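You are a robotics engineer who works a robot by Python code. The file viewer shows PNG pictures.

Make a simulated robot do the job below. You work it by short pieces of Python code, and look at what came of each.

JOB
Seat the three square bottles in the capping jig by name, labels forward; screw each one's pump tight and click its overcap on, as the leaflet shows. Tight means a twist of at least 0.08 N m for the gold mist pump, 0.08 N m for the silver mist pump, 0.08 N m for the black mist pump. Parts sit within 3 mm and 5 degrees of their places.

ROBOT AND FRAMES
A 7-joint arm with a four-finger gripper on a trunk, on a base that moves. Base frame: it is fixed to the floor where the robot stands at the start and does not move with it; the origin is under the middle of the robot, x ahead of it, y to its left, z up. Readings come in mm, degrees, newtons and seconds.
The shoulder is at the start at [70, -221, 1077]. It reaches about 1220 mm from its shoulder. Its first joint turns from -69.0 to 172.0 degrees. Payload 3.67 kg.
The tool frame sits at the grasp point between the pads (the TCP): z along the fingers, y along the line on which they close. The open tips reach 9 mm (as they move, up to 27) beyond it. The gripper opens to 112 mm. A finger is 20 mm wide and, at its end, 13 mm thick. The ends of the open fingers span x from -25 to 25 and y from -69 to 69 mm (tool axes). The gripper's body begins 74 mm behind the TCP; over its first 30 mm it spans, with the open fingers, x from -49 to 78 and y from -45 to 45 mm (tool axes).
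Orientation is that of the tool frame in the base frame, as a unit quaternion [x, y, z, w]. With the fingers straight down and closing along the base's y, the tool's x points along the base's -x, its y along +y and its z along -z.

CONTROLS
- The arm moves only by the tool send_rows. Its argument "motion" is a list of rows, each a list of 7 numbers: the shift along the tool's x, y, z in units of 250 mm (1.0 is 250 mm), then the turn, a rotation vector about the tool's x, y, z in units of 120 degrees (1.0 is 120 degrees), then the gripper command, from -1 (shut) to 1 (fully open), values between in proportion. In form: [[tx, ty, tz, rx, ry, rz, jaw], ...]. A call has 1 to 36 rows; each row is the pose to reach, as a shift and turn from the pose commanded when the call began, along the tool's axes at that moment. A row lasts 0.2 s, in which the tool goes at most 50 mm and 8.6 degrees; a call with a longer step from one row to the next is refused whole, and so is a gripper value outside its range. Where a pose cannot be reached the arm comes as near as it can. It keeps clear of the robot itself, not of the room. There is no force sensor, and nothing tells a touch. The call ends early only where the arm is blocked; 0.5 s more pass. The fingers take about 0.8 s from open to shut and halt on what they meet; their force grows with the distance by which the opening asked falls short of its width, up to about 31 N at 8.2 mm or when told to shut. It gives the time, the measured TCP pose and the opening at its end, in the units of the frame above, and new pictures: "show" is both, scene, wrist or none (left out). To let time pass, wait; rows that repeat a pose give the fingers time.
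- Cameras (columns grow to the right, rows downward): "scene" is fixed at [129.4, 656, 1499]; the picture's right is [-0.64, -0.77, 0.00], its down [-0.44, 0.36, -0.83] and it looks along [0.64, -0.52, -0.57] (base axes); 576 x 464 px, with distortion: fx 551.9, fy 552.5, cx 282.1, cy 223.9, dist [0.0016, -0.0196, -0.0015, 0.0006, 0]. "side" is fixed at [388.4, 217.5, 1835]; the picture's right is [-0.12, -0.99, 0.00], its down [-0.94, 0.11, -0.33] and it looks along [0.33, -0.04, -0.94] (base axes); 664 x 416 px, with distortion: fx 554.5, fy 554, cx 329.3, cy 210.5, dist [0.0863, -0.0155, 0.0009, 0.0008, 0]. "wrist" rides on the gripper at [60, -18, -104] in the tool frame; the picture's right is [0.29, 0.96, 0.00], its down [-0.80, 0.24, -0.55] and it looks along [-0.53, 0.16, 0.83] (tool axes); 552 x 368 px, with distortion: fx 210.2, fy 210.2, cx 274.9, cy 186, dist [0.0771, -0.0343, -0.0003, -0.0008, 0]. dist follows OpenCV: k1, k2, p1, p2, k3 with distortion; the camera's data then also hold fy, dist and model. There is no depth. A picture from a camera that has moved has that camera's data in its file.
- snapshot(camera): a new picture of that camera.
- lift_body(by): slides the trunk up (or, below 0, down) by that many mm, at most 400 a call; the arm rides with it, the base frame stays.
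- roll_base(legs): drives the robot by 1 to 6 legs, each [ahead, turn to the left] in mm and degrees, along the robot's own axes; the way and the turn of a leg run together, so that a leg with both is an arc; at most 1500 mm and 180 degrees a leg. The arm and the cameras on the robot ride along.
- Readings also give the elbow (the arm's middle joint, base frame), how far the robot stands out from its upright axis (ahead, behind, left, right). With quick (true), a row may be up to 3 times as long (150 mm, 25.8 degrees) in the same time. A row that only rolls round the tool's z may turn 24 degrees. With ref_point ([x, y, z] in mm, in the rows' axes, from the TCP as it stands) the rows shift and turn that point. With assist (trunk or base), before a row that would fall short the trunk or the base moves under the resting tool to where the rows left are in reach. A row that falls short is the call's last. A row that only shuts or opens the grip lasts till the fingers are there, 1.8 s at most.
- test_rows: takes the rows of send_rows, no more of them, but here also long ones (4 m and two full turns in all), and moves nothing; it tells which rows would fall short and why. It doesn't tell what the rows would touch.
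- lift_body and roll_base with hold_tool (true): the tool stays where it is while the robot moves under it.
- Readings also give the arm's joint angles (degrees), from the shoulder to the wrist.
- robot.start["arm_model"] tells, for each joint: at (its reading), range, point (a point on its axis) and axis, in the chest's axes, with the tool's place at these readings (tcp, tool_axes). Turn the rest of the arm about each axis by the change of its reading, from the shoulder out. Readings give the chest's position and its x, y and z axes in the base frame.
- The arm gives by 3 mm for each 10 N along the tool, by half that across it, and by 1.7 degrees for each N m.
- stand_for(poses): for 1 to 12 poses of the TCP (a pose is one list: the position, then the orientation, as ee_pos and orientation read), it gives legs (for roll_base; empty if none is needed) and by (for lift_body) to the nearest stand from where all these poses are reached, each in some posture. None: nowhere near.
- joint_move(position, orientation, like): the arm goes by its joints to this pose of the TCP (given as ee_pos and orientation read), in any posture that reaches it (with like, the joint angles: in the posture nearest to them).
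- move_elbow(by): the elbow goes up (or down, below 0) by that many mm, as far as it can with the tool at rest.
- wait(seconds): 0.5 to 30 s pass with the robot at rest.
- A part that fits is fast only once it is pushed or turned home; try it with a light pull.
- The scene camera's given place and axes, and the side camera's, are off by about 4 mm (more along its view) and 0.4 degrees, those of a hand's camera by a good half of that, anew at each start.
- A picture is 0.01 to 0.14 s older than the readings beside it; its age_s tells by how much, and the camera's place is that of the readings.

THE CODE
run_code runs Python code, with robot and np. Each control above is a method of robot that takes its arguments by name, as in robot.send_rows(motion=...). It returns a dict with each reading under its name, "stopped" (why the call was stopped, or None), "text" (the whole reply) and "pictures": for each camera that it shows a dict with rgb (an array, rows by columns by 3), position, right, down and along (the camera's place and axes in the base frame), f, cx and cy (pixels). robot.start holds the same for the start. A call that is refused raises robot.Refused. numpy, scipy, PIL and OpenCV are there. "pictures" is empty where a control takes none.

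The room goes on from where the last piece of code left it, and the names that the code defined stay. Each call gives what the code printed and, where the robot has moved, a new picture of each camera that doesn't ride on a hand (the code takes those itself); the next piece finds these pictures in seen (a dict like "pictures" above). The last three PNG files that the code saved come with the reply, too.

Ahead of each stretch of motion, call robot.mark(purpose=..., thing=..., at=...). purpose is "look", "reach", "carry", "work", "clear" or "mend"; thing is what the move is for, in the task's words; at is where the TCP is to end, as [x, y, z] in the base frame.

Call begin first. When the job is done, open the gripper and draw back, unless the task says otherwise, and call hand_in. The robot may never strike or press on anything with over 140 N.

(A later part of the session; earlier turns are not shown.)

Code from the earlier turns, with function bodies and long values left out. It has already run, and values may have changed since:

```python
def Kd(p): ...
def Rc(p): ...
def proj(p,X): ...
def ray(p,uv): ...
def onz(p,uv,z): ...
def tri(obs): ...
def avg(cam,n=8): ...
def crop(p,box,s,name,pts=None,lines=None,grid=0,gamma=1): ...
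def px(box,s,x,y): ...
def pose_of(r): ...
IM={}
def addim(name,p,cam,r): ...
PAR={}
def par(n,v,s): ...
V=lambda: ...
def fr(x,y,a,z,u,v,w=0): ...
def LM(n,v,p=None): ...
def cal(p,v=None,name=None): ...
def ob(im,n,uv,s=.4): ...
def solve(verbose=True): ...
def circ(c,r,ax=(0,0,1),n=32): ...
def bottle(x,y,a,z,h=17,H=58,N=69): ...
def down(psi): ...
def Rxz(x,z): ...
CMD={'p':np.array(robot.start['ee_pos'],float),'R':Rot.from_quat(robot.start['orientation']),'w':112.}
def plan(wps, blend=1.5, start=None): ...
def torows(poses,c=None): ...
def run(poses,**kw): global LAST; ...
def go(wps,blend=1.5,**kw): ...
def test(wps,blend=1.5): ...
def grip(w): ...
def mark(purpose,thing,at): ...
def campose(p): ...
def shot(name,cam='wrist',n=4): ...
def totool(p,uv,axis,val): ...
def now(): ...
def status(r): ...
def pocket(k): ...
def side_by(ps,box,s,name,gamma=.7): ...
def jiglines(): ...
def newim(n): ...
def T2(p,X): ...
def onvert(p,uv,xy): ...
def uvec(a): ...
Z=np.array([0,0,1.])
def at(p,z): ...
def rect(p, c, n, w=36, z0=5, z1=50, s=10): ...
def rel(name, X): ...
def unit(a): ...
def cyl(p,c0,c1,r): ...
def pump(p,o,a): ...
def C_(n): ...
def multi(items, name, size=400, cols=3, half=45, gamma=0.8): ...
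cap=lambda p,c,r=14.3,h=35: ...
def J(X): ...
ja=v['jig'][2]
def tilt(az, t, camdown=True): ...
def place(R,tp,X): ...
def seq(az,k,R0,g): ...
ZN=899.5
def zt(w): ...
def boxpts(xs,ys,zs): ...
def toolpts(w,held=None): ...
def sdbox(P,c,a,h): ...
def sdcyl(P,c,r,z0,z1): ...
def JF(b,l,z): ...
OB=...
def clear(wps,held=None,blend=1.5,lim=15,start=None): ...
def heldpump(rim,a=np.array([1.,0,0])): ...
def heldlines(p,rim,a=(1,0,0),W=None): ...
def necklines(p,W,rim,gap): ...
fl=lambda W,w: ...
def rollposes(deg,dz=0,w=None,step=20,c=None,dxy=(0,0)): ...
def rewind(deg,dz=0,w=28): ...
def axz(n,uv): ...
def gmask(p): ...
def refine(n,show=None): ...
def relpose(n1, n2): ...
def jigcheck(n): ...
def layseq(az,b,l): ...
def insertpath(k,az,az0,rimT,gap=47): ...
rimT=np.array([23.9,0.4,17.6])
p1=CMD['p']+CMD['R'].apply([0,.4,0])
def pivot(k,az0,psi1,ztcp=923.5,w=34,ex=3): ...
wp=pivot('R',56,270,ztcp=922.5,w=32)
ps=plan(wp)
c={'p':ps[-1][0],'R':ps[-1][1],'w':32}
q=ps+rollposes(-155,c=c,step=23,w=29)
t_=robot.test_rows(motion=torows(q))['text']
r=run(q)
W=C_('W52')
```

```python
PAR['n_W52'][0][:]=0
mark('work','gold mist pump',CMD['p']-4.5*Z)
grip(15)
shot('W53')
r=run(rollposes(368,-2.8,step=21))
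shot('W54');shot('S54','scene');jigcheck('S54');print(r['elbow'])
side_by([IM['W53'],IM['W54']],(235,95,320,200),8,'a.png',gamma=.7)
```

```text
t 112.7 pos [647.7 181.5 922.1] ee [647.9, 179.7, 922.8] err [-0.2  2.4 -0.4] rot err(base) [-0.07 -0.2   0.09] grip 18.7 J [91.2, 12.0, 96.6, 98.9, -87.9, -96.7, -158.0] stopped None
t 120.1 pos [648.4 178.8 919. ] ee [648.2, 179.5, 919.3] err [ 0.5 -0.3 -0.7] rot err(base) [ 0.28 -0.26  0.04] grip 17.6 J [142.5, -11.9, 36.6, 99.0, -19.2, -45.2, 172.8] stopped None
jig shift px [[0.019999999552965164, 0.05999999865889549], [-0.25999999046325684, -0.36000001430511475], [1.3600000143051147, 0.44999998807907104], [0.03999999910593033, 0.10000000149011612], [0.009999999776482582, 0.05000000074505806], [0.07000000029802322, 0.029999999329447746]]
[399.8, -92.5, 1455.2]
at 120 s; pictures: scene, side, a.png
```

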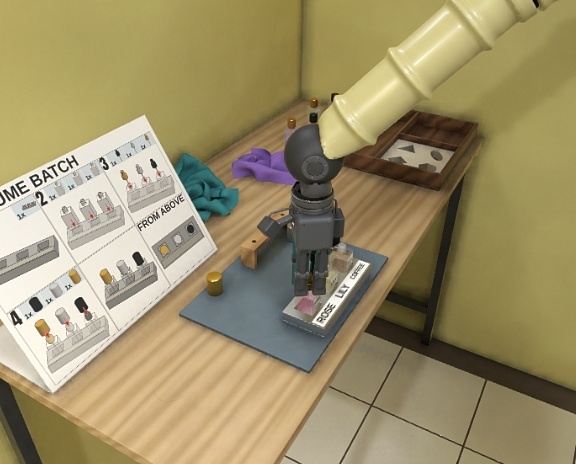

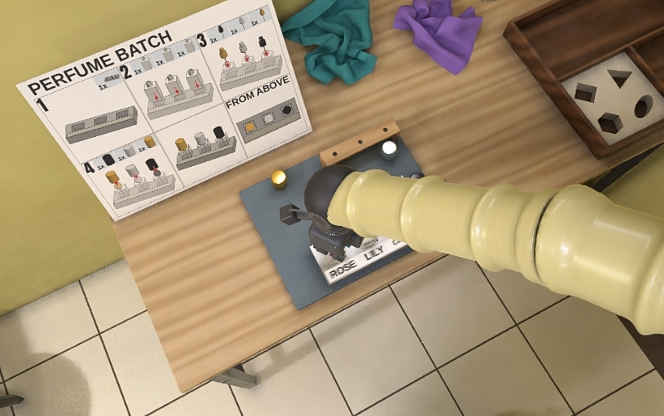

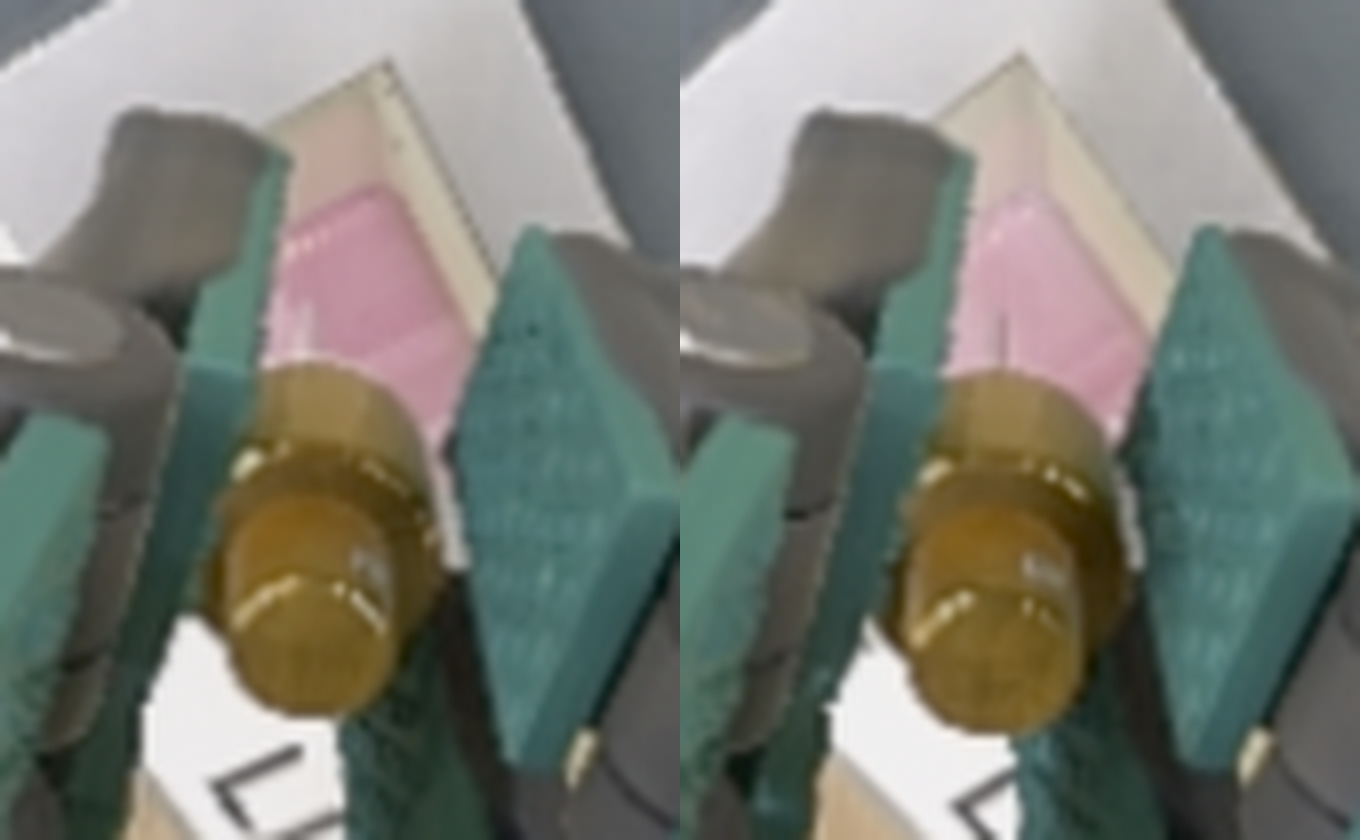

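```python
q=[(CMD['p'],CMD['R'],28)]+rollposes(-362,1.6,w=28,step=23)
t_=robot.test_rows(motion=torows(q))['text'];print(t_);assert 'every' in t_
run(q)
shot('W55')
grip(14.3)
shot('W56')
r=run(rollposes(280,-2.6,step=21))
shot('W57');shot('S57','scene');jigcheck('S57')
side_by([IM['W55'],IM['W56'],IM['W57']],(245,105,310,200),7,'a.png',gamma=.7)
crop(IM['S57'],(285,255,335,315),14,'b.png',gamma=.8)
```

```text
every row is in reach
t 124.5 pos [649.7 178.6 921.3] ee [648.2, 178.9, 919.7] err [ 1.8 -0.5  0. ] rot err(base) [0.08 0.1  0.19] grip 28.0 J [104.1, 11.9, 81.9, 98.8, -77.0, -83.0, -154.2] stopped None
t 125.1 pos [648.5 179.1 920.1] ee [648.1, 180.2, 921.0] err [ 0.6 -0.  -1.2] rot err(base) [0.04 0.18 0.15] grip 18.0 J [104.1, 11.9, 81.9, 98.8, -76.9, -82.9, -154.1] stopped None
t 128.5 pos [646.9 179.2 917.5] ee [647.8, 179.0, 919.3] err [-1.1  0.1 -1.2] rot err(base) [-0.15 -0.18 -0.29] grip 18.0 J [131.3, -0.4, 50.5, 99.0, -45.4, -54.6, 110.3] stopped None
jig shift px [[0.019999999552965164, 0.09000000357627869], [-0.2199999988079071, -0.2800000011920929], [1.5399999618530273, 0.5299999713897705], [0.05000000074505806, 0.10999999940395355], [-0.0, 0.05000000074505806], [0.07000000029802322, 0.03999999910593033]]
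at 128 s; pictures: scene, side, a.png, b.png
```

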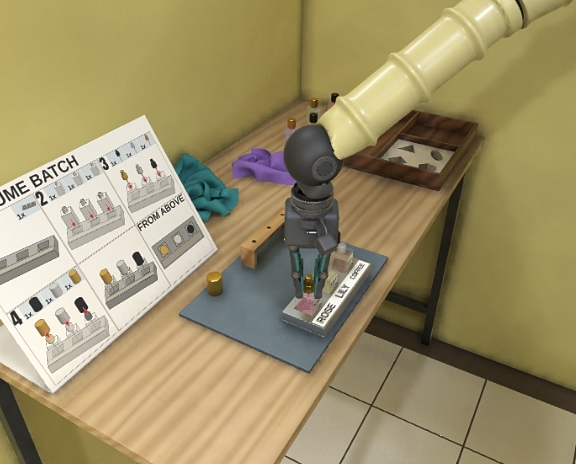

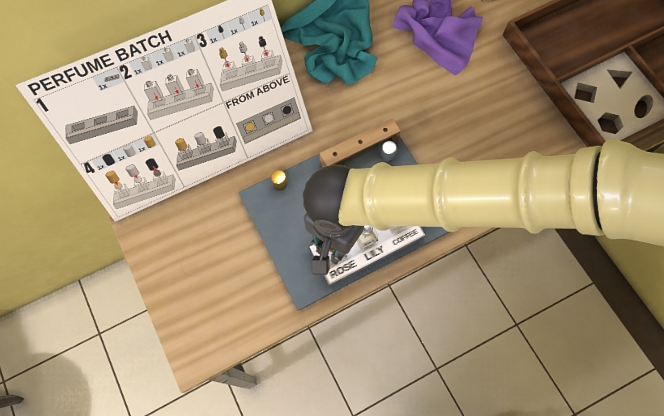

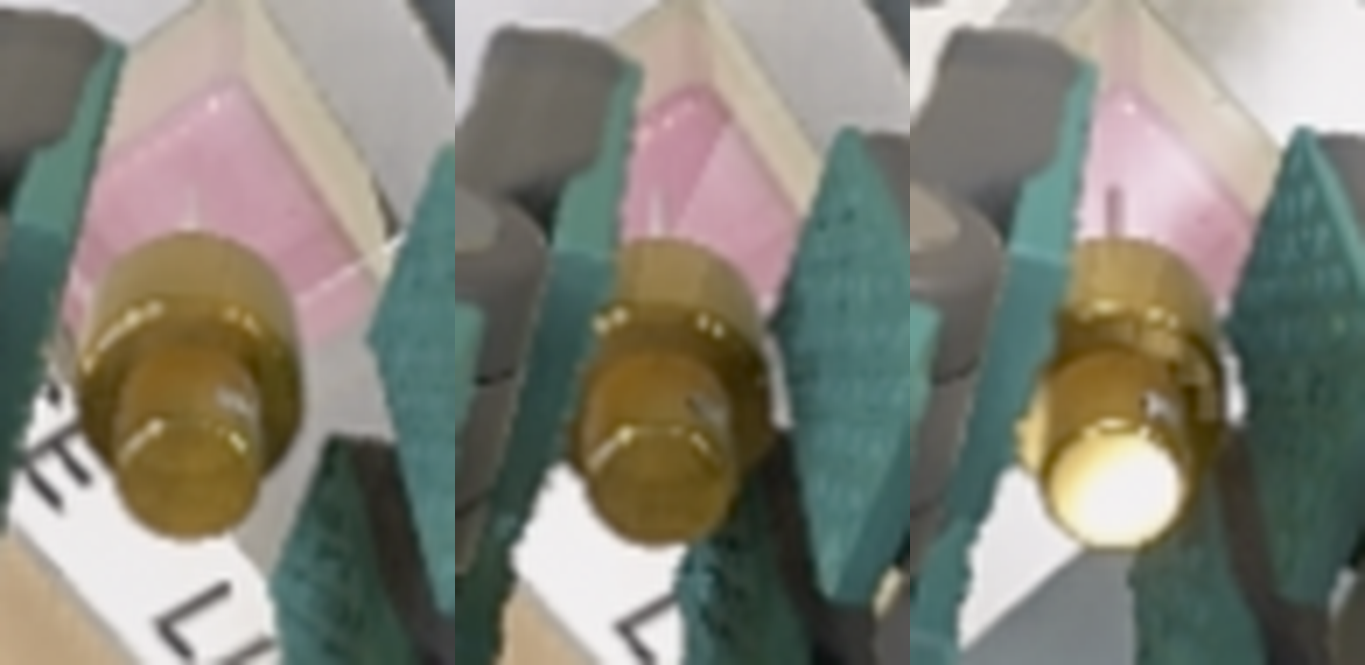

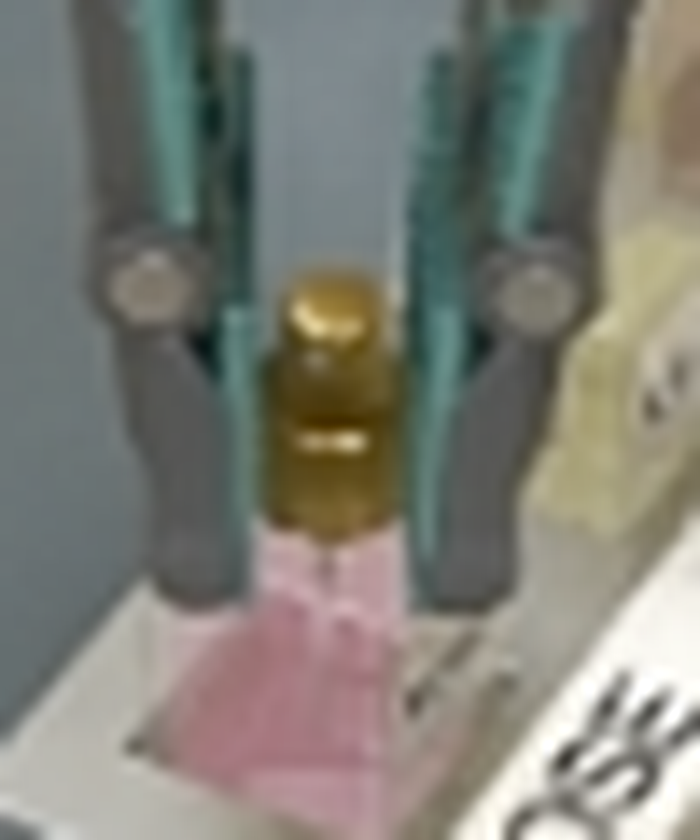

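```python
r=run(rollposes(80,-.6,step=16))
shot('W58');shot('S58','scene');jigcheck('S58')
side_by([IM['W56'],IM['W57'],IM['W58']],(245,105,310,200),7,'a.png',gamma=.7)
```

```text
t 130.1 pos [648.5 180.1 916.9] ee [647.7, 179.0, 918.8] err [ 0.6  1.  -1.2] rot err(base) [ 0.06 -0.16 -0.15] grip 17.5 J [142.9, -12.8, 35.8, 99.0, -17.4, -44.9, 169.6] stopped None
jig shift px [[0.019999999552965164, 0.09000000357627869], [-0.20999999344348907, -0.3199999928474426], [0.9700000286102295, 0.3499999940395355], [0.029999999329447746, 0.11999999731779099], [0.0, 0.05999999865889549], [0.05999999865889549, 0.05000000074505806]]
at 130 s; pictures: scene, side, a.png
```

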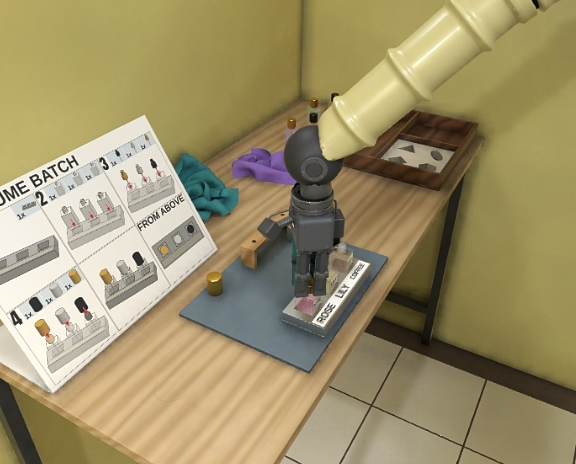

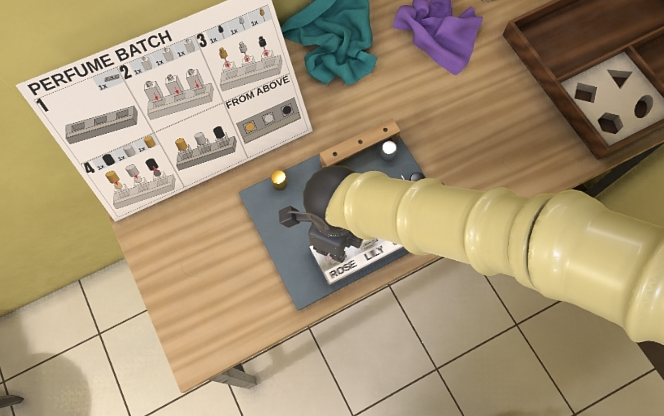

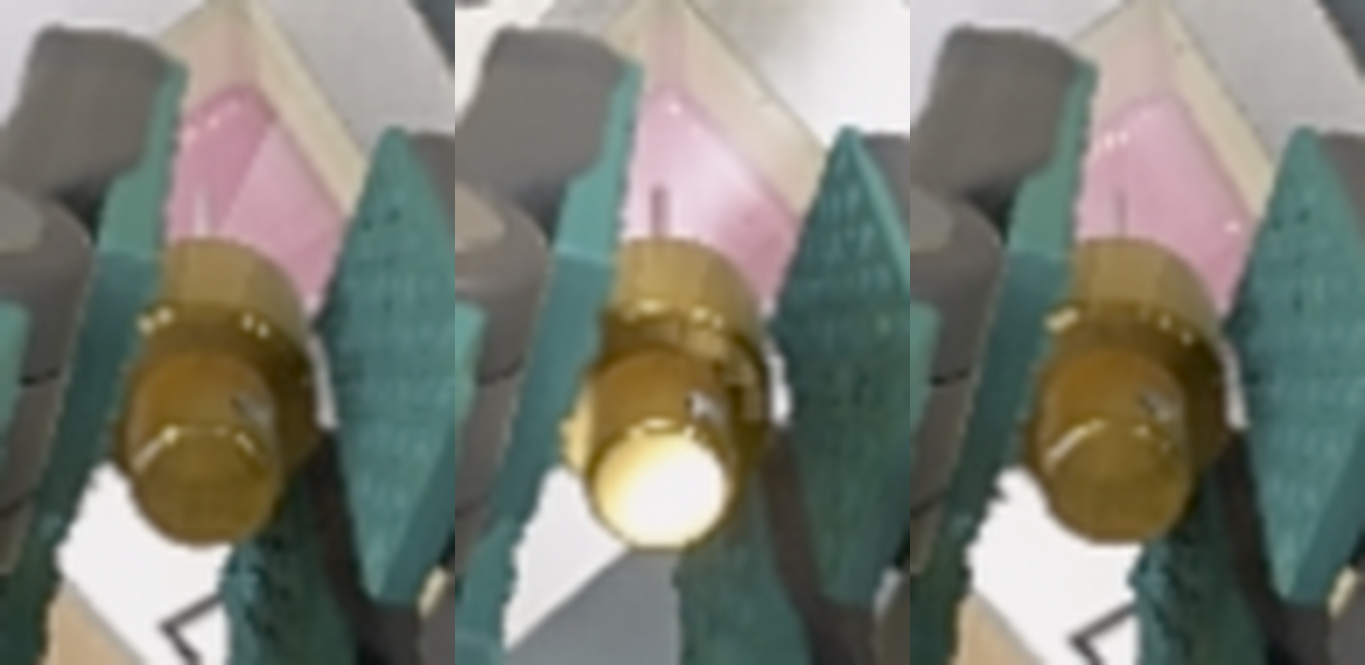

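```python
grip(27)
shot('W59');relpose('W58','W59')
run(rollposes(-45,.2,w=27,step=23))
grip(12.3)
shot('W60')
run(rollposes(40,-.2,step=10))
shot('W61');shot('S61','scene');jigcheck('S61')
side_by([IM['W59'],IM['W60'],IM['W61']],(245,105,310,200),7,'a.png',gamma=.7)
```

```text
t 130.6 pos [648.6 180.2 916.7] ee [647.1, 179.5, 919.0] err [ 0.7  1.1 -1.4] rot err(base) [ 0.05 -0.12 -0.19] grip 27.4 J [142.9, -12.8, 35.8, 99.0, -17.4, -44.9, 169.6] stopped None
hand moved (mm, deg about base axes) [-0.029  0.073 -0.064  0.041  0.052 -0.033] n 175 sd [0.038 0.029 0.031 0.012 0.005 0.006]
t 131.6 pos [647.5 180.1 918.7] ee [648.4, 179.3, 919.2] err [-0.4  1.   0.4] rot err(base) [ 0.12 -0.16  0.17] grip 27.4 J [137.2, -6.0, 43.1, 99.0, -33.0, -48.8, 136.1] stopped None
t 132.9 pos [647.3 180.6 916.3] ee [646.9, 179.9, 917.7] err [-0.6  1.4 -2. ] rot err(base) [ 0.1  -0.26  0.18] grip 18.1 J [137.2, -6.1, 43.0, 99.1, -33.0, -48.7, 136.2] stopped None
t 134.3 pos [648.1 180.4 916.7] ee [647.1, 179.7, 917.5] err [ 0.2  1.3 -1.4] rot err(base) [ 0.15 -0.3   0.2 ] grip 18.1 J [142.2, -12.0, 36.7, 99.1, -19.5, -45.1, 165.9] stopped None
jig shift px [[0.009999999776482582, 0.10999999940395355], [-0.0, -0.20000000298023224], [0.7099999785423279, 0.25999999046325684], [0.009999999776482582, 0.12999999523162842], [-0.0, 0.07000000029802322], [0.07999999821186066, 0.05999999865889549]]
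at 134 s; pictures: scene, side, a.png
```

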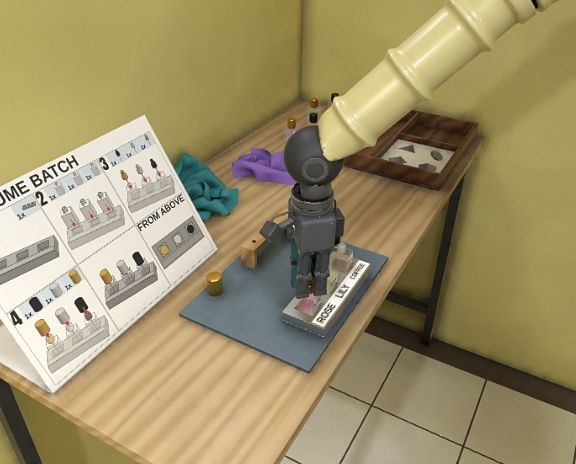

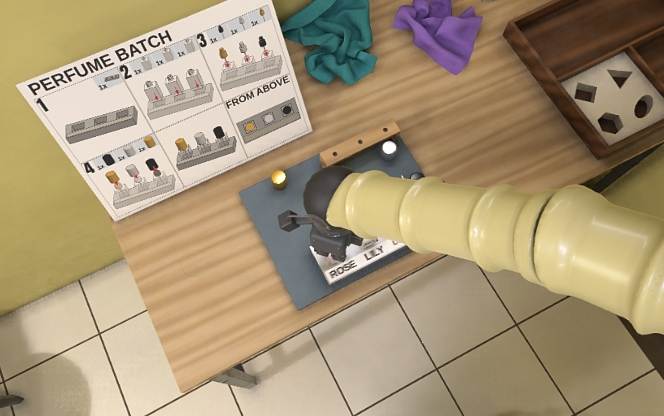

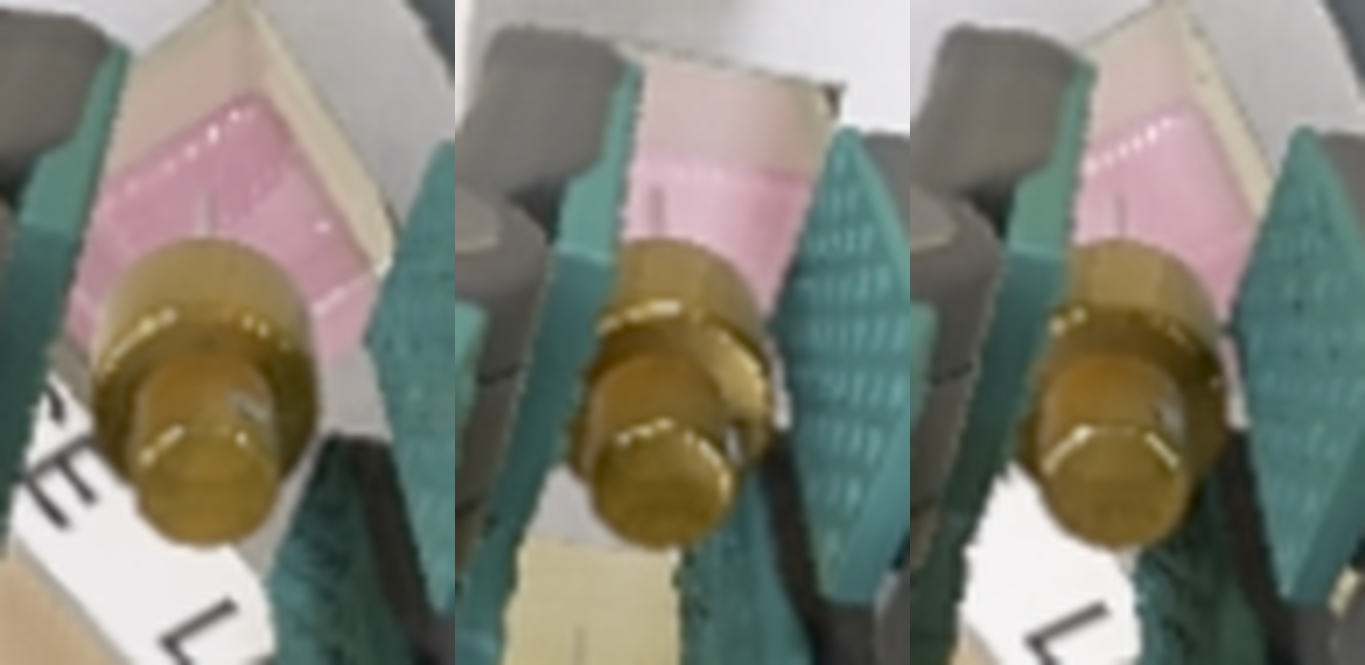

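```python
mark('clear','gold mist pump',at(CMD['p'],960))
grip(30)
shot('W62');x=relpose('W61','W62');print('twist about',round(-x[5]/1.7,2))
crop(IM['W62'],(0,0,552,368),2,'a.png')
```

```text
t 135.5 pos [648.5 181.  918.5] ee [647.3, 179.7, 918.1] err [0.6 1.9 0.4] rot err(base) [-0.03 -0.33 -0.05] grip 30.2 J [142.3, -12.1, 36.6, 99.0, -19.4, -45.1, 166.1] stopped None
hand moved (mm, deg about base axes) [ 0.229 -0.019  0.682 -0.117 -0.101 -0.43 ] n 190 sd [0.03  0.026 0.03  0.01  0.004 0.005]
twist about 0.25
at 136 s; pictures: scene, side, a.png
```

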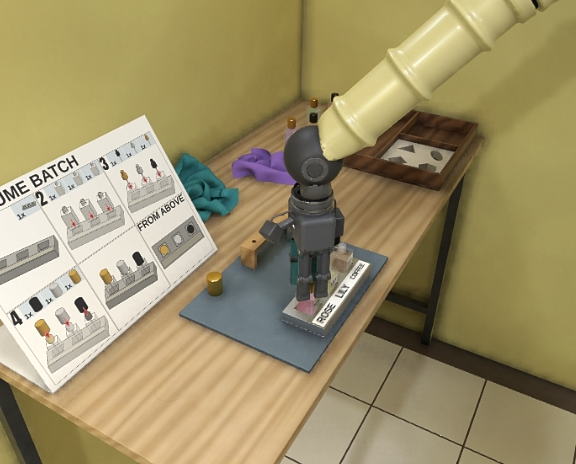

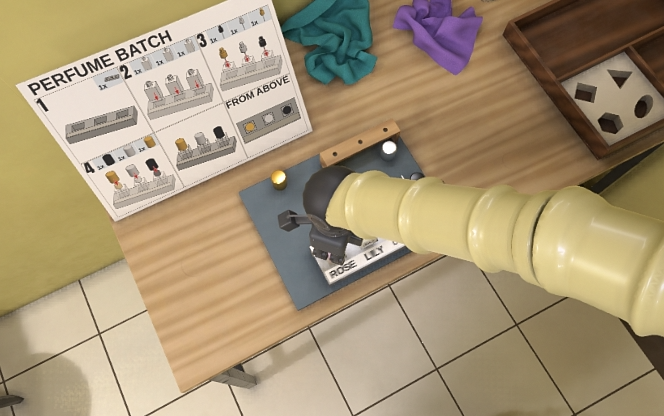

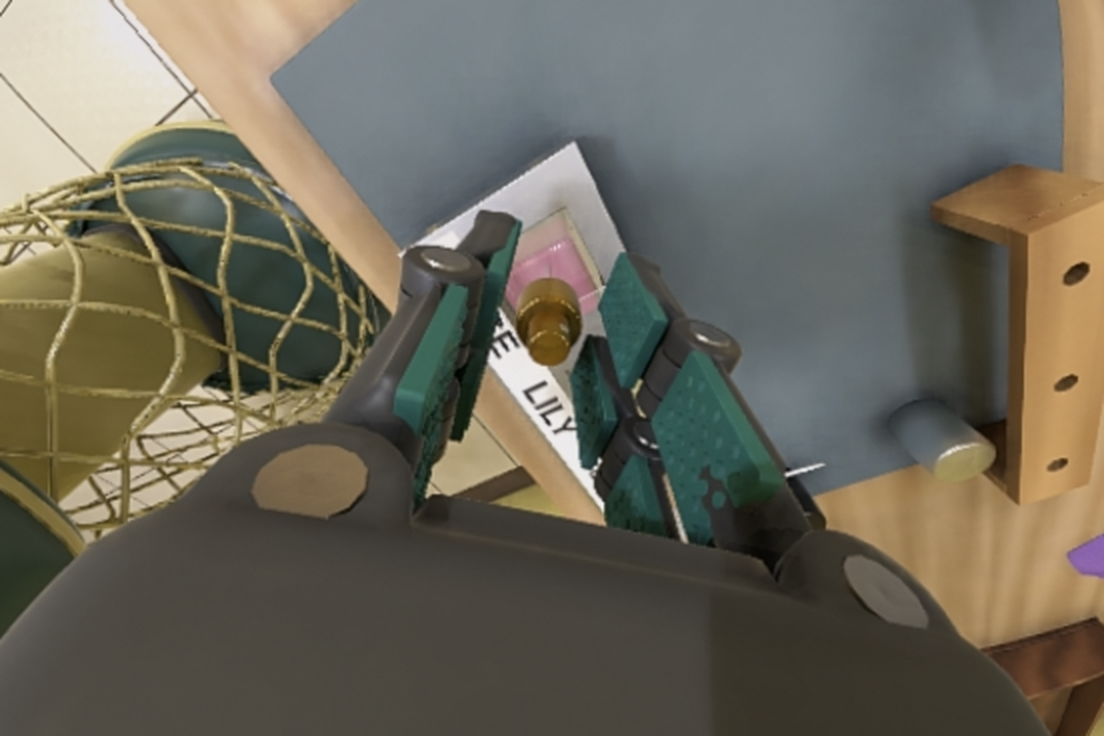

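```python
for n in('W42','W25'): refine(n)
PAR['n_W22'][0][:]=0
oB=at(JF(39.9,-124.0,0),836.3);aB=uvec(ja-.3)
multi([(n,oB-5*aB,lambda p:pump(p,oB,aB)) for n in('D7','W4','W8','W9','W25','W42')],'a.png',size=480,half=32,gamma=.6)
```

```text
W42 pts 136 rms 0.10 corr [ 0.13 -0.73  0.17 -0.02  0.01  0.04] sd [0.25 0.35 0.16] tcp [730.2 176.5 876.5]
W25 pts 101 rms 0.09 corr [ 0.41  0.26  0.54  0.01 -0.02  0.08] sd [0.29 0.33 0.29] tcp [670.8 119.1 920.9]
D7 (393, 176) 13
W4 (211, -7) 6
W8 (233, 12) 5
W9 (94, 90) 8
W25 (350, 156) 8
W42 (-12, -9) 7
at 136 s; pictures: a.png
```

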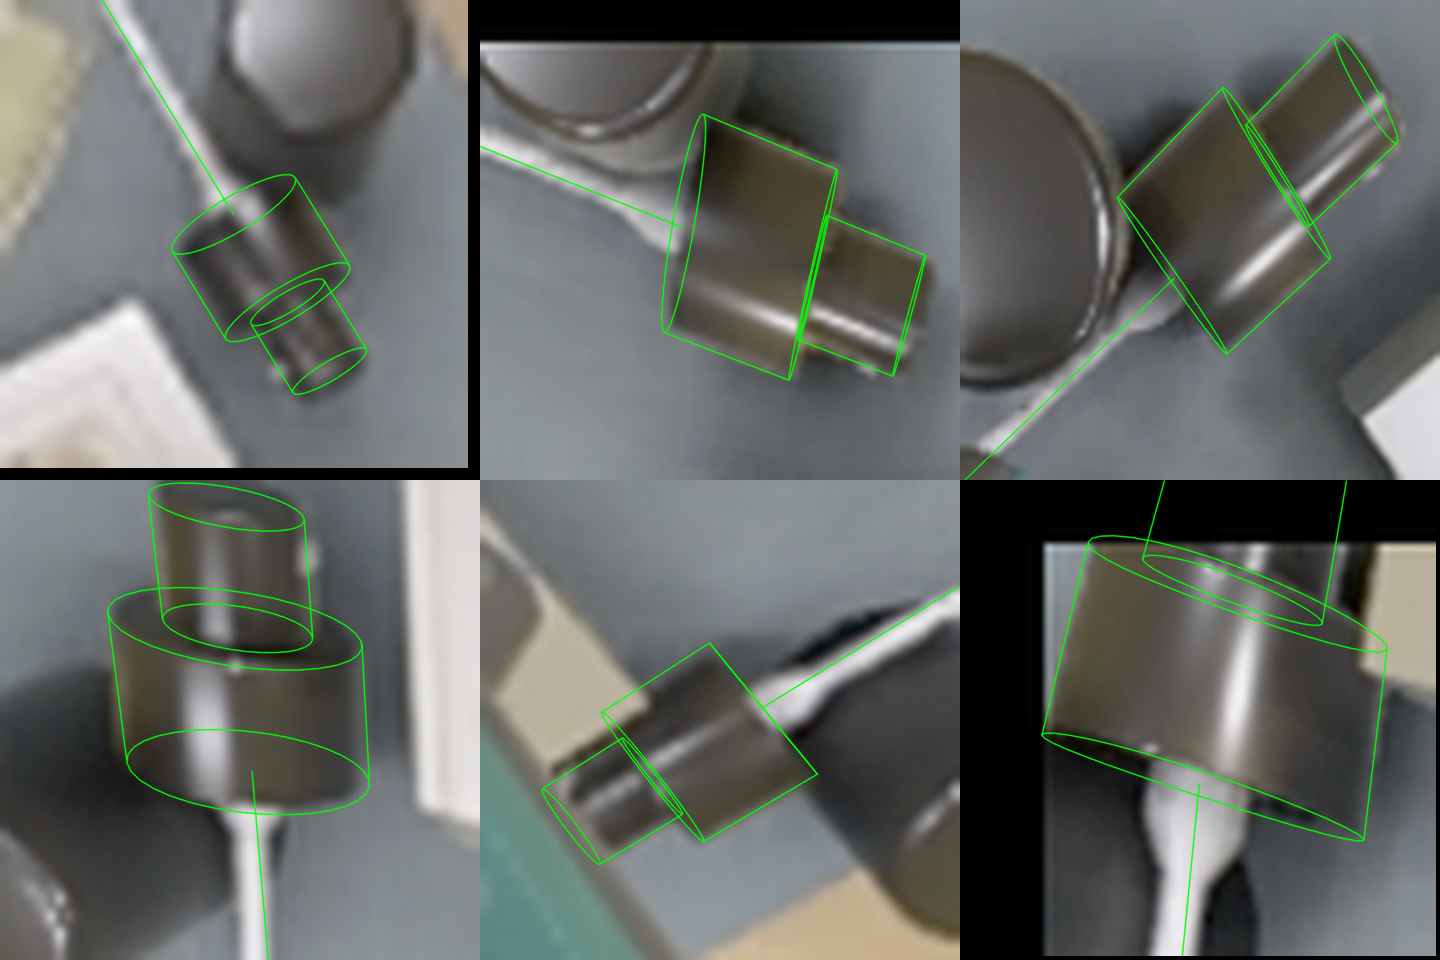

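```python
oB=at(JF(39.4,-124.0,0),836.3);psiB=360+ja-.2;rimB=np.array([42.3,0,18.])
gB=place(down(psiB),rimB,oB);print(gB)
OB['goldp']=lambda P:np.minimum(sdcyl(P,pocket('R'),10.5,886,906),sdcyl(P,pocket('R'),6.2,886,918.5))
psi0=np.degrees(np.arctan2(*CMD['R'].apply([1,0,0])[1::-1]));print(psi0)
p0=CMD['p'];ps_=np.linspace(psi0+20,psiB-15,5)
wp=[(at(p0,958),down(psi0+20),30,22,22)]+[(at(p0+(gB-p0)*f,962),down(a),30-12*f,40,22) for f,a in zip((.25,.55,.8,1),ps_[1:])]+[(at(gB,925),down(psiB),17.5,25,22),(at(gB,886),None,None,16)]
clear(wp);test(wp)
mark('reach','black mist pump',gB)
try: go(wp)
except robot.Refused as e: print('refused',e)
```

```text
[712.07358041   1.37205332 854.3       ]
64.00000000000003
21 rows; near: {('finger', 'botR'): (8.3, 1), ('finger', 'goldp'): (5.3, 1), ('finger', 'jig'): (8.4, 21), ('finger', 'capB'): (14.6, 21)}
21 rows
every row is in reach
refused row 2 steps farther than a row can; nothing moved
at 136 s; pictures: scene, side
```

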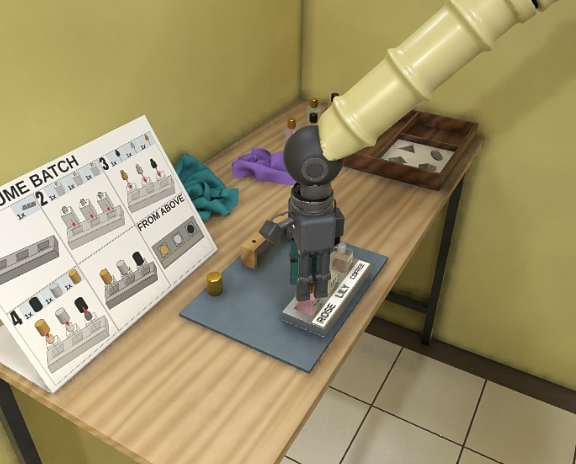

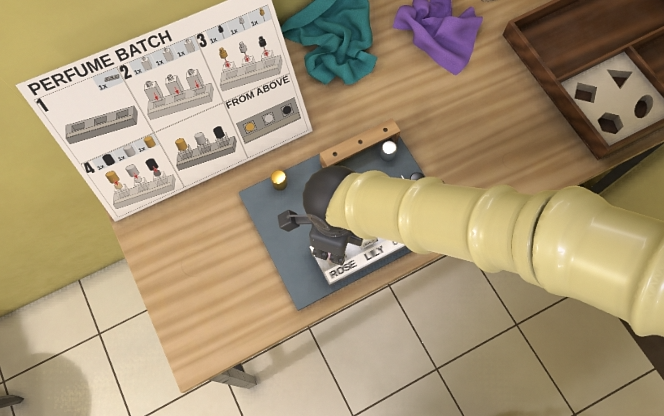

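```python
wp=[(at(p0,964),down(psi0+25),30,18,20)]+[(at(p0+(gB-p0)*f,966),down(a),30-12*f,40,20) for f,a in zip((.2,.55,.85,1),ps_[1:])]+[(at(gB,925),down(psiB),17.5,22,20),(at(gB,887),None,None,14)]
clear(wp)
go(wp,quick=True)
shot('W63');refine('W63');W=C_('W63')
crop(W,(0,0,552,368),2,'a.png',lines=jiglines())
crop(W,(225,10,365,190),6,'b.png',lines=pump(W,oB,aB),gamma=.7)
```

```text
23 rows; near: {('finger', 'botR'): (8.3, 1), ('finger', 'goldp'): (5.3, 1), ('finger', 'jig'): (9.4, 23), ('finger', 'capB'): (14.6, 23)}
t 140.6 pos [714.1   0.9 884.8] ee [712.2, 1.1, 885.3] err [ 2.1 -0.4 -2.2] rot err(base) [ 0.07 -0.06  0.11] grip 17.4 J [105.5, 28.2, 74.3, 103.0, -78.5, -79.1, -128.8] stopped None
W63 pts 93 rms 0.09 corr [-0.03  1.    0.65  0.04  0.02  0.07] sd [0.22 0.37 0.34] tcp [714.1   2.  885.4]
at 141 s; pictures: scene, side, a.png, b.png
```

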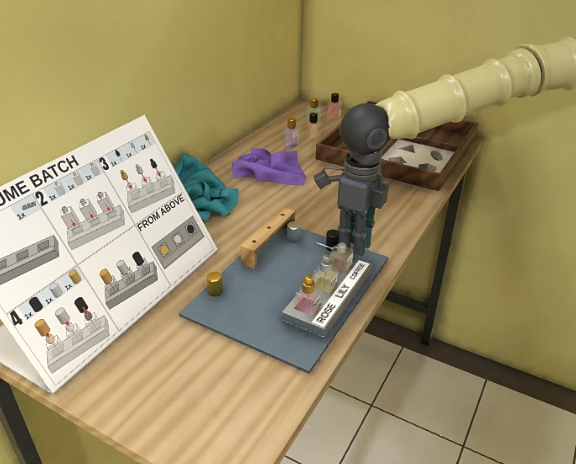

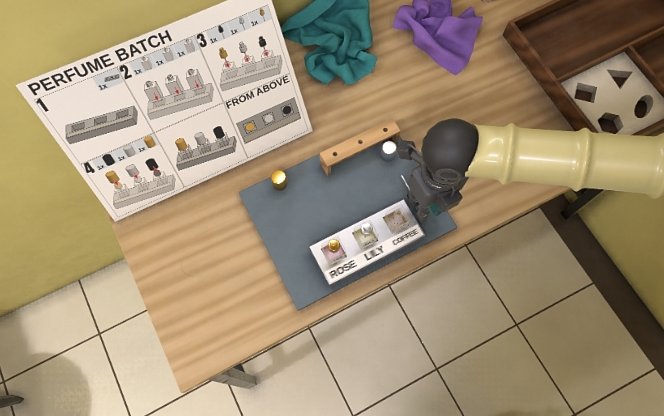

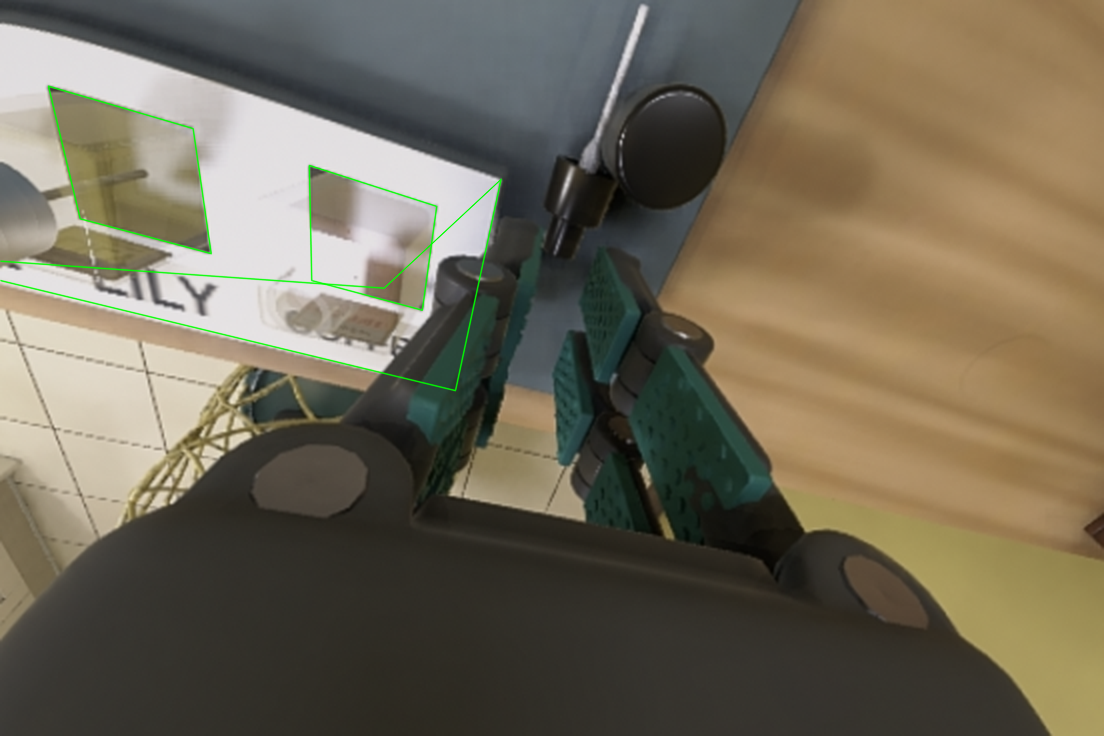

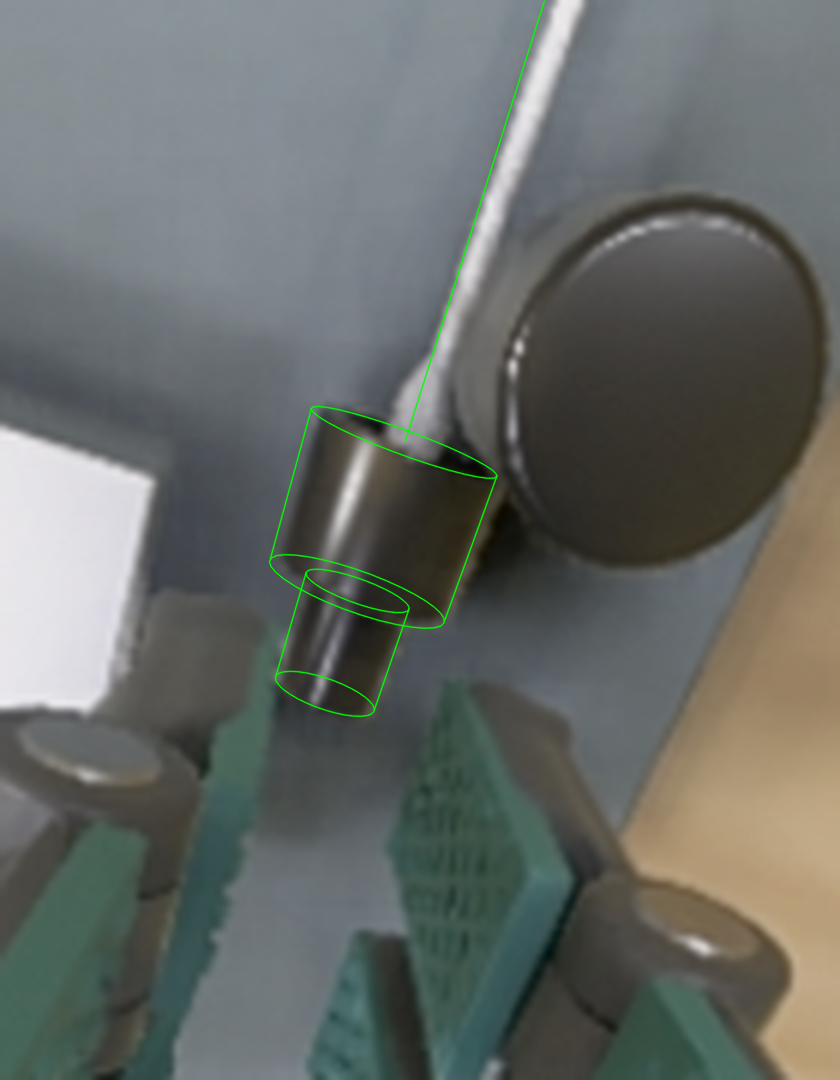

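```python
W0_=cal(IM['W63']);zc=IM['W63']['tpr'][2];b=(225,10)
for nm,uv,z in(('rim',(411,445),836.3),('head end',(327,693),836.3),('tube',(567,5),836.3),('jig corner',(153,480),851.15),('jig edge',(108,700),851.15)):
    print(nm,np.round(totool(W0_,px(b,6,*uv),2,zc-z),1))
print('finger outer',totool(W0_,px(b,6,152,597),0,25),totool(W0_,px(b,6,128,680),0,25),'pad',totool(W0_,px(b,6,272,625),0,24.6),totool(W0_,px(b,6,448,682),0,24.6))
```

```text
rim [40.1  0.7 49.1]
head end [12.3  0.1 49.1]
tube [77.1  2.3 49.1]
jig corner [ 31.5 -24.1  34.3]
jig edge [  9.1 -24.   34.3]
finger outer [ 25.         -21.22590989  18.72815808] [ 25.         -20.75563171  -5.23606043] pad [24.6        -9.82182173 23.54707577] [24.6         8.15335286 22.80113459]
at 141 s; pictures: none, as the robot has not moved
```

```python
p1=CMD['p']+CMD['R'].apply([-2.3,.15,0])
go([(p1-4*Z,None,None,4),(at(p1,856.2),None,None,6)])
shot('W64');refine('W64')
crop(IM['W64'],(225,10,365,190),6,'a.png',lines=None,gamma=.7)
```

```text
t 142.5 pos [7.108e+02 5.000e-01 8.556e+02] ee [709.2, -0.3, 856.4] err [ 0.8  0.1 -0.6] rot err(base) [-0.01 -0.17  0.08] grip 16.4 J [104.0, 28.3, 73.1, 103.6, -80.2, -77.4, -128.2] stopped None
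W64 pts 67 rms 0.09 corr [ 0.8  -0.67  0.95  0.01  0.02  0.09] sd [0.15 0.22 0.33] tcp [ 7.116e+02 -2.000e-01  8.565e+02]
at 143 s; pictures: scene, side, a.png
```

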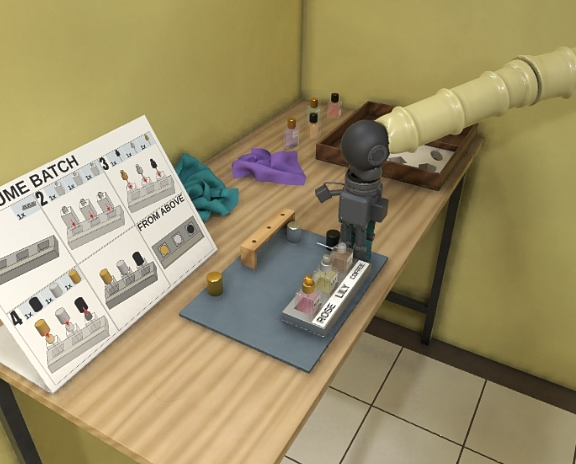

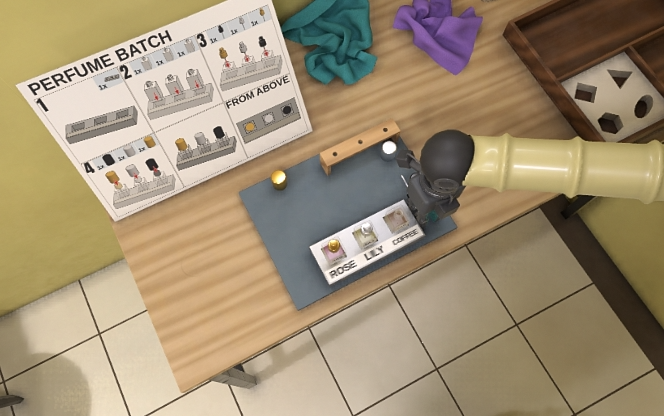

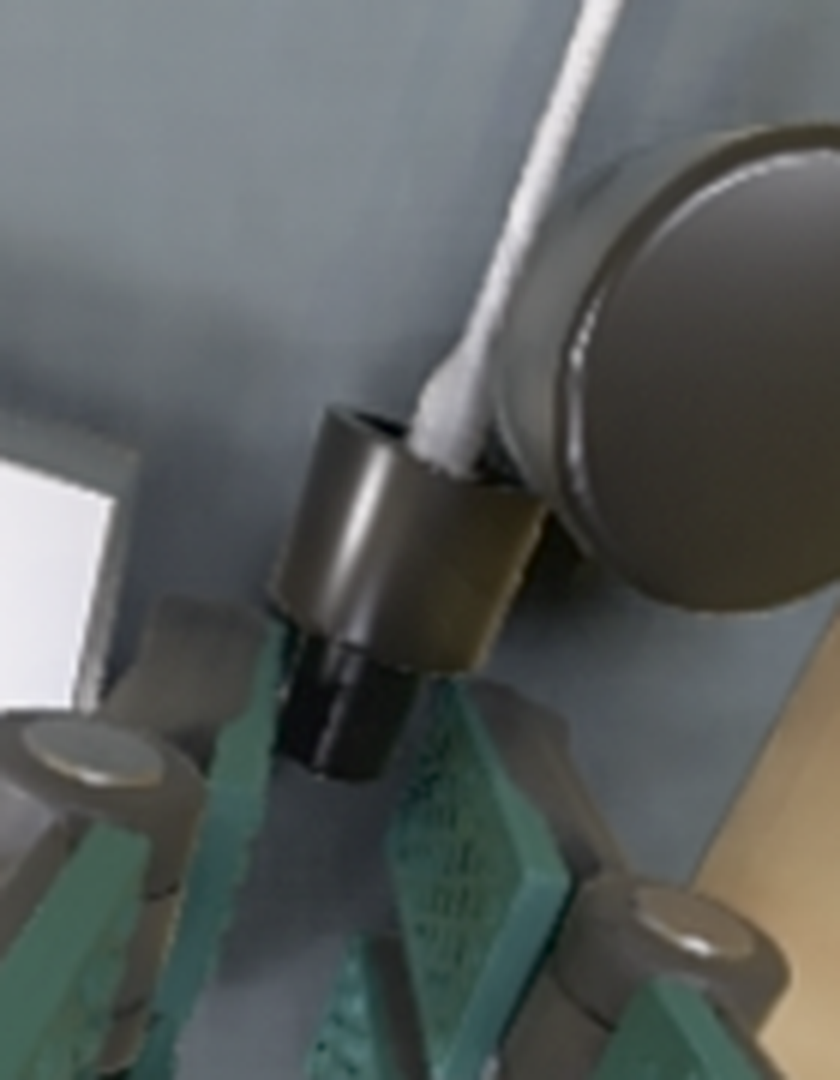

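```python
np.set_printoptions(suppress=True)
grip(3)
shot('W65');W=cal(IM['W65'])
rimB=totool(W,px((225,10),6,437,456),2,20);print(rimB)
crop(W,(225,0,365,180),6,'a.png',lines=heldlines(W,np.array([43.,0,20])),gamma=.7)
rimB=np.array([43.,0,20])
def blackpath(az):
    Rh=tilt(az,90);hov=place(Rh,rimB,at(pocket('C'),ZN+2+47));p=CMD['p']
    return [(at(p,868)-1.0*uvec(ja),None,None,7),(at(p,915)-1.0*uvec(ja),None,None,25),(at(p*.75+hov*.25,965),tilt(140,10),None),(at(p*.4+hov*.6,1005),tilt(az+22,40),None),(hov+[0,0,16],tilt(az,80),None),(hov,Rh,None,12)],Rh,hov
for az in(55,65,75):
    wp,Rh,hov=blackpath(az);print(az);test(wp+[(hov-53*Z,Rh,None)]);clear(wp+[(hov-53*Z,Rh,None)],heldpump(rimB),lim=20)
```

```text
t 143.1 pos [710.1   1.  855.5] ee [711.1, 1.1, 856.4] err [ 0.2  0.5 -0.7] rot err(base) [ 0.02 -0.11  0.12] grip 12.2 J [104.0, 28.2, 73.1, 103.5, -80.2, -77.4, -128.2] stopped None
[43.19181948 -0.22460202 20.        ]
55
30 rows
every row is in reach
30 rows; near: {('finger', 'table'): (7.4, 1), ('finger', 'jig'): (8.9, 1), ('finger', 'botC'): (14.0, 30), ('finger', 'capB'): (17.0, 1), ('prox', 'botC'): (19.1, 1), ('held', 'table'): (1.7, 1), ('held', 'jig'): (3.3, 30), ('held', 'capB'): (0.6, 1), ('held', 'botC'): (-17.5, 30)}
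65
29 rows
every row is in reach
29 rows; near: {('finger', 'table'): (7.3, 1), ('finger', 'jig'): (8.9, 1), ('finger', 'botC'): (14.0, 29), ('finger', 'capB'): (17.0, 1), ('prox', 'botC'): (19.1, 1), ('held', 'table'): (1.7, 1), ('held', 'jig'): (3.3, 29), ('held', 'capB'): (0.6, 1), ('held', 'botC'): (-17.5, 29)}
75
28 rows
every row is in reach
28 rows; near: {('finger', 'table'): (7.3, 1), ('finger', 'jig'): (8.9, 1), ('finger', 'botC'): (14.0, 28), ('finger', 'capB'): (17.0, 1), ('prox', 'botC'): (19.1, 1), ('held', 'table'): (1.6, 1), ('held', 'jig'): (3.3, 28), ('held', 'capB'): (0.6, 1), ('held', 'botC'): (-17.5, 27)}
at 143 s; pictures: scene, side, a.png
```

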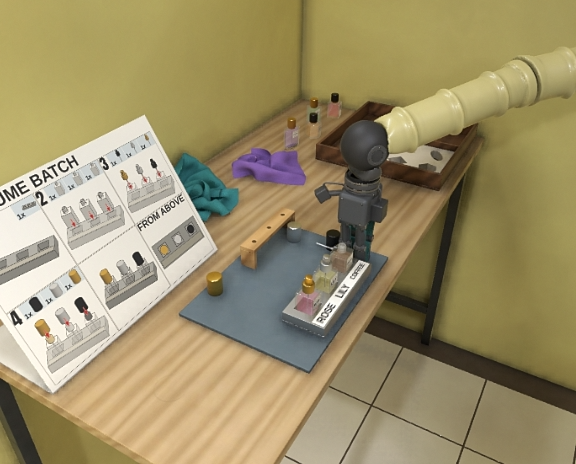

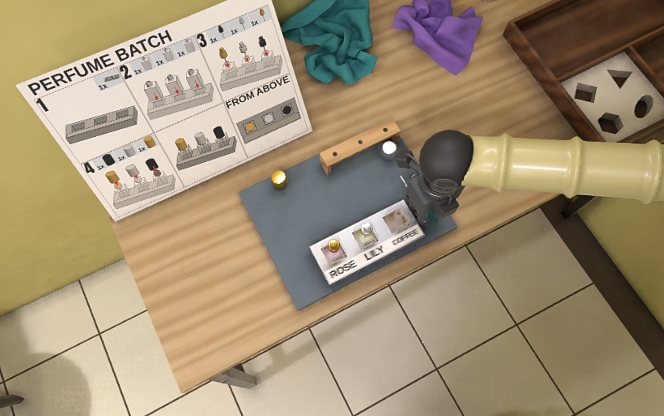

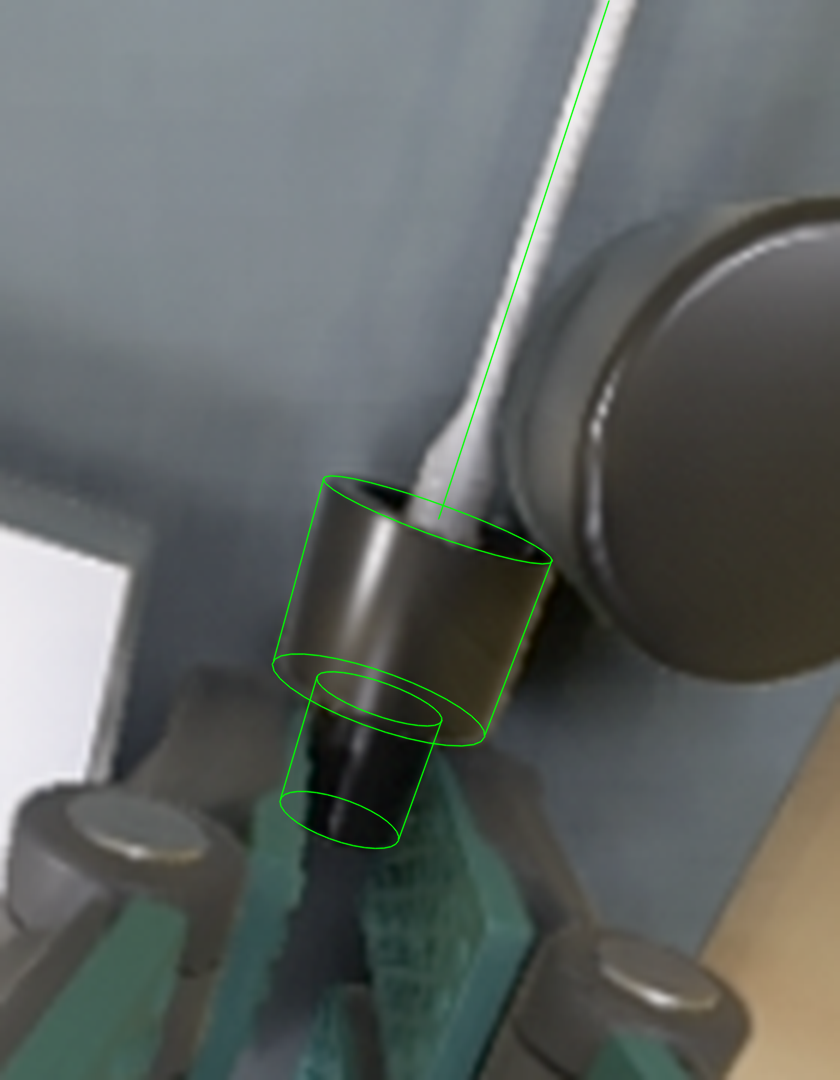

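```python
az=57;Rh=tilt(az,90);hov=place(Rh,rimB,at(pocket('C'),ZN+2+46));p=CMD['p'];off=-2*uvec(ja)+1.0*uvec(ja+90)
wp=[(p+off+3*Z,None,None,4),(at(p+off,885),None,None,12),(at(p+off,915),tilt(192,0),None,25),(at(p*.8+hov*.2,965),tilt(130,4),None),(at(p*.45+hov*.55,1003),tilt(74,30),None),(hov+[0,0,16],tilt(az+1,80),None),(hov,Rh,None,12)]
test(wp+[(hov-53*Z,Rh,None)]);clear(wp,heldpump(rimB),lim=20)
mark('carry','black mist pump',hov-52*Z)
r=go(wp);print(r['elbow'])
shot('W66');shot('S66','scene');shot('D66','side');W=cal(IM['W66'])
crop(W,(0,0,552,368),2,'a.png',lines=heldlines(W,rimB),gamma=.9)
crop(IM['S66'],(315,205,375,275),13,'b.png')
crop(IM['D66'],(375,185,435,245),14,'c.png')
```

```text
30 rows
every row is in reach
29 rows; near: {('finger', 'table'): (6.2, 1), ('finger', 'jig'): (8.4, 3), ('finger', 'botC'): (19.1, 2), ('finger', 'capB'): (17.6, 1), ('prox', 'botC'): (18.1, 1), ('held', 'table'): (0.5, 1), ('held', 'jig'): (12.2, 2), ('held', 'capB'): (1.2, 1), ('held', 'botC'): (7.0, 29)}
t 149.8 pos [681.6  40.4 991.2] ee [682.2, 40.8, 991.7] err [-1.5 -0.1  0.7] rot err(base) [-0.21 -0.08  0.21] grip 12.2 J [62.0, 49.1, 111.5, 128.1, -163.0, -20.0, 56.7] stopped None
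[398.9, -592.4, 908.2]
at 150 s; pictures: scene, side, a.png, b.png, c.png
```

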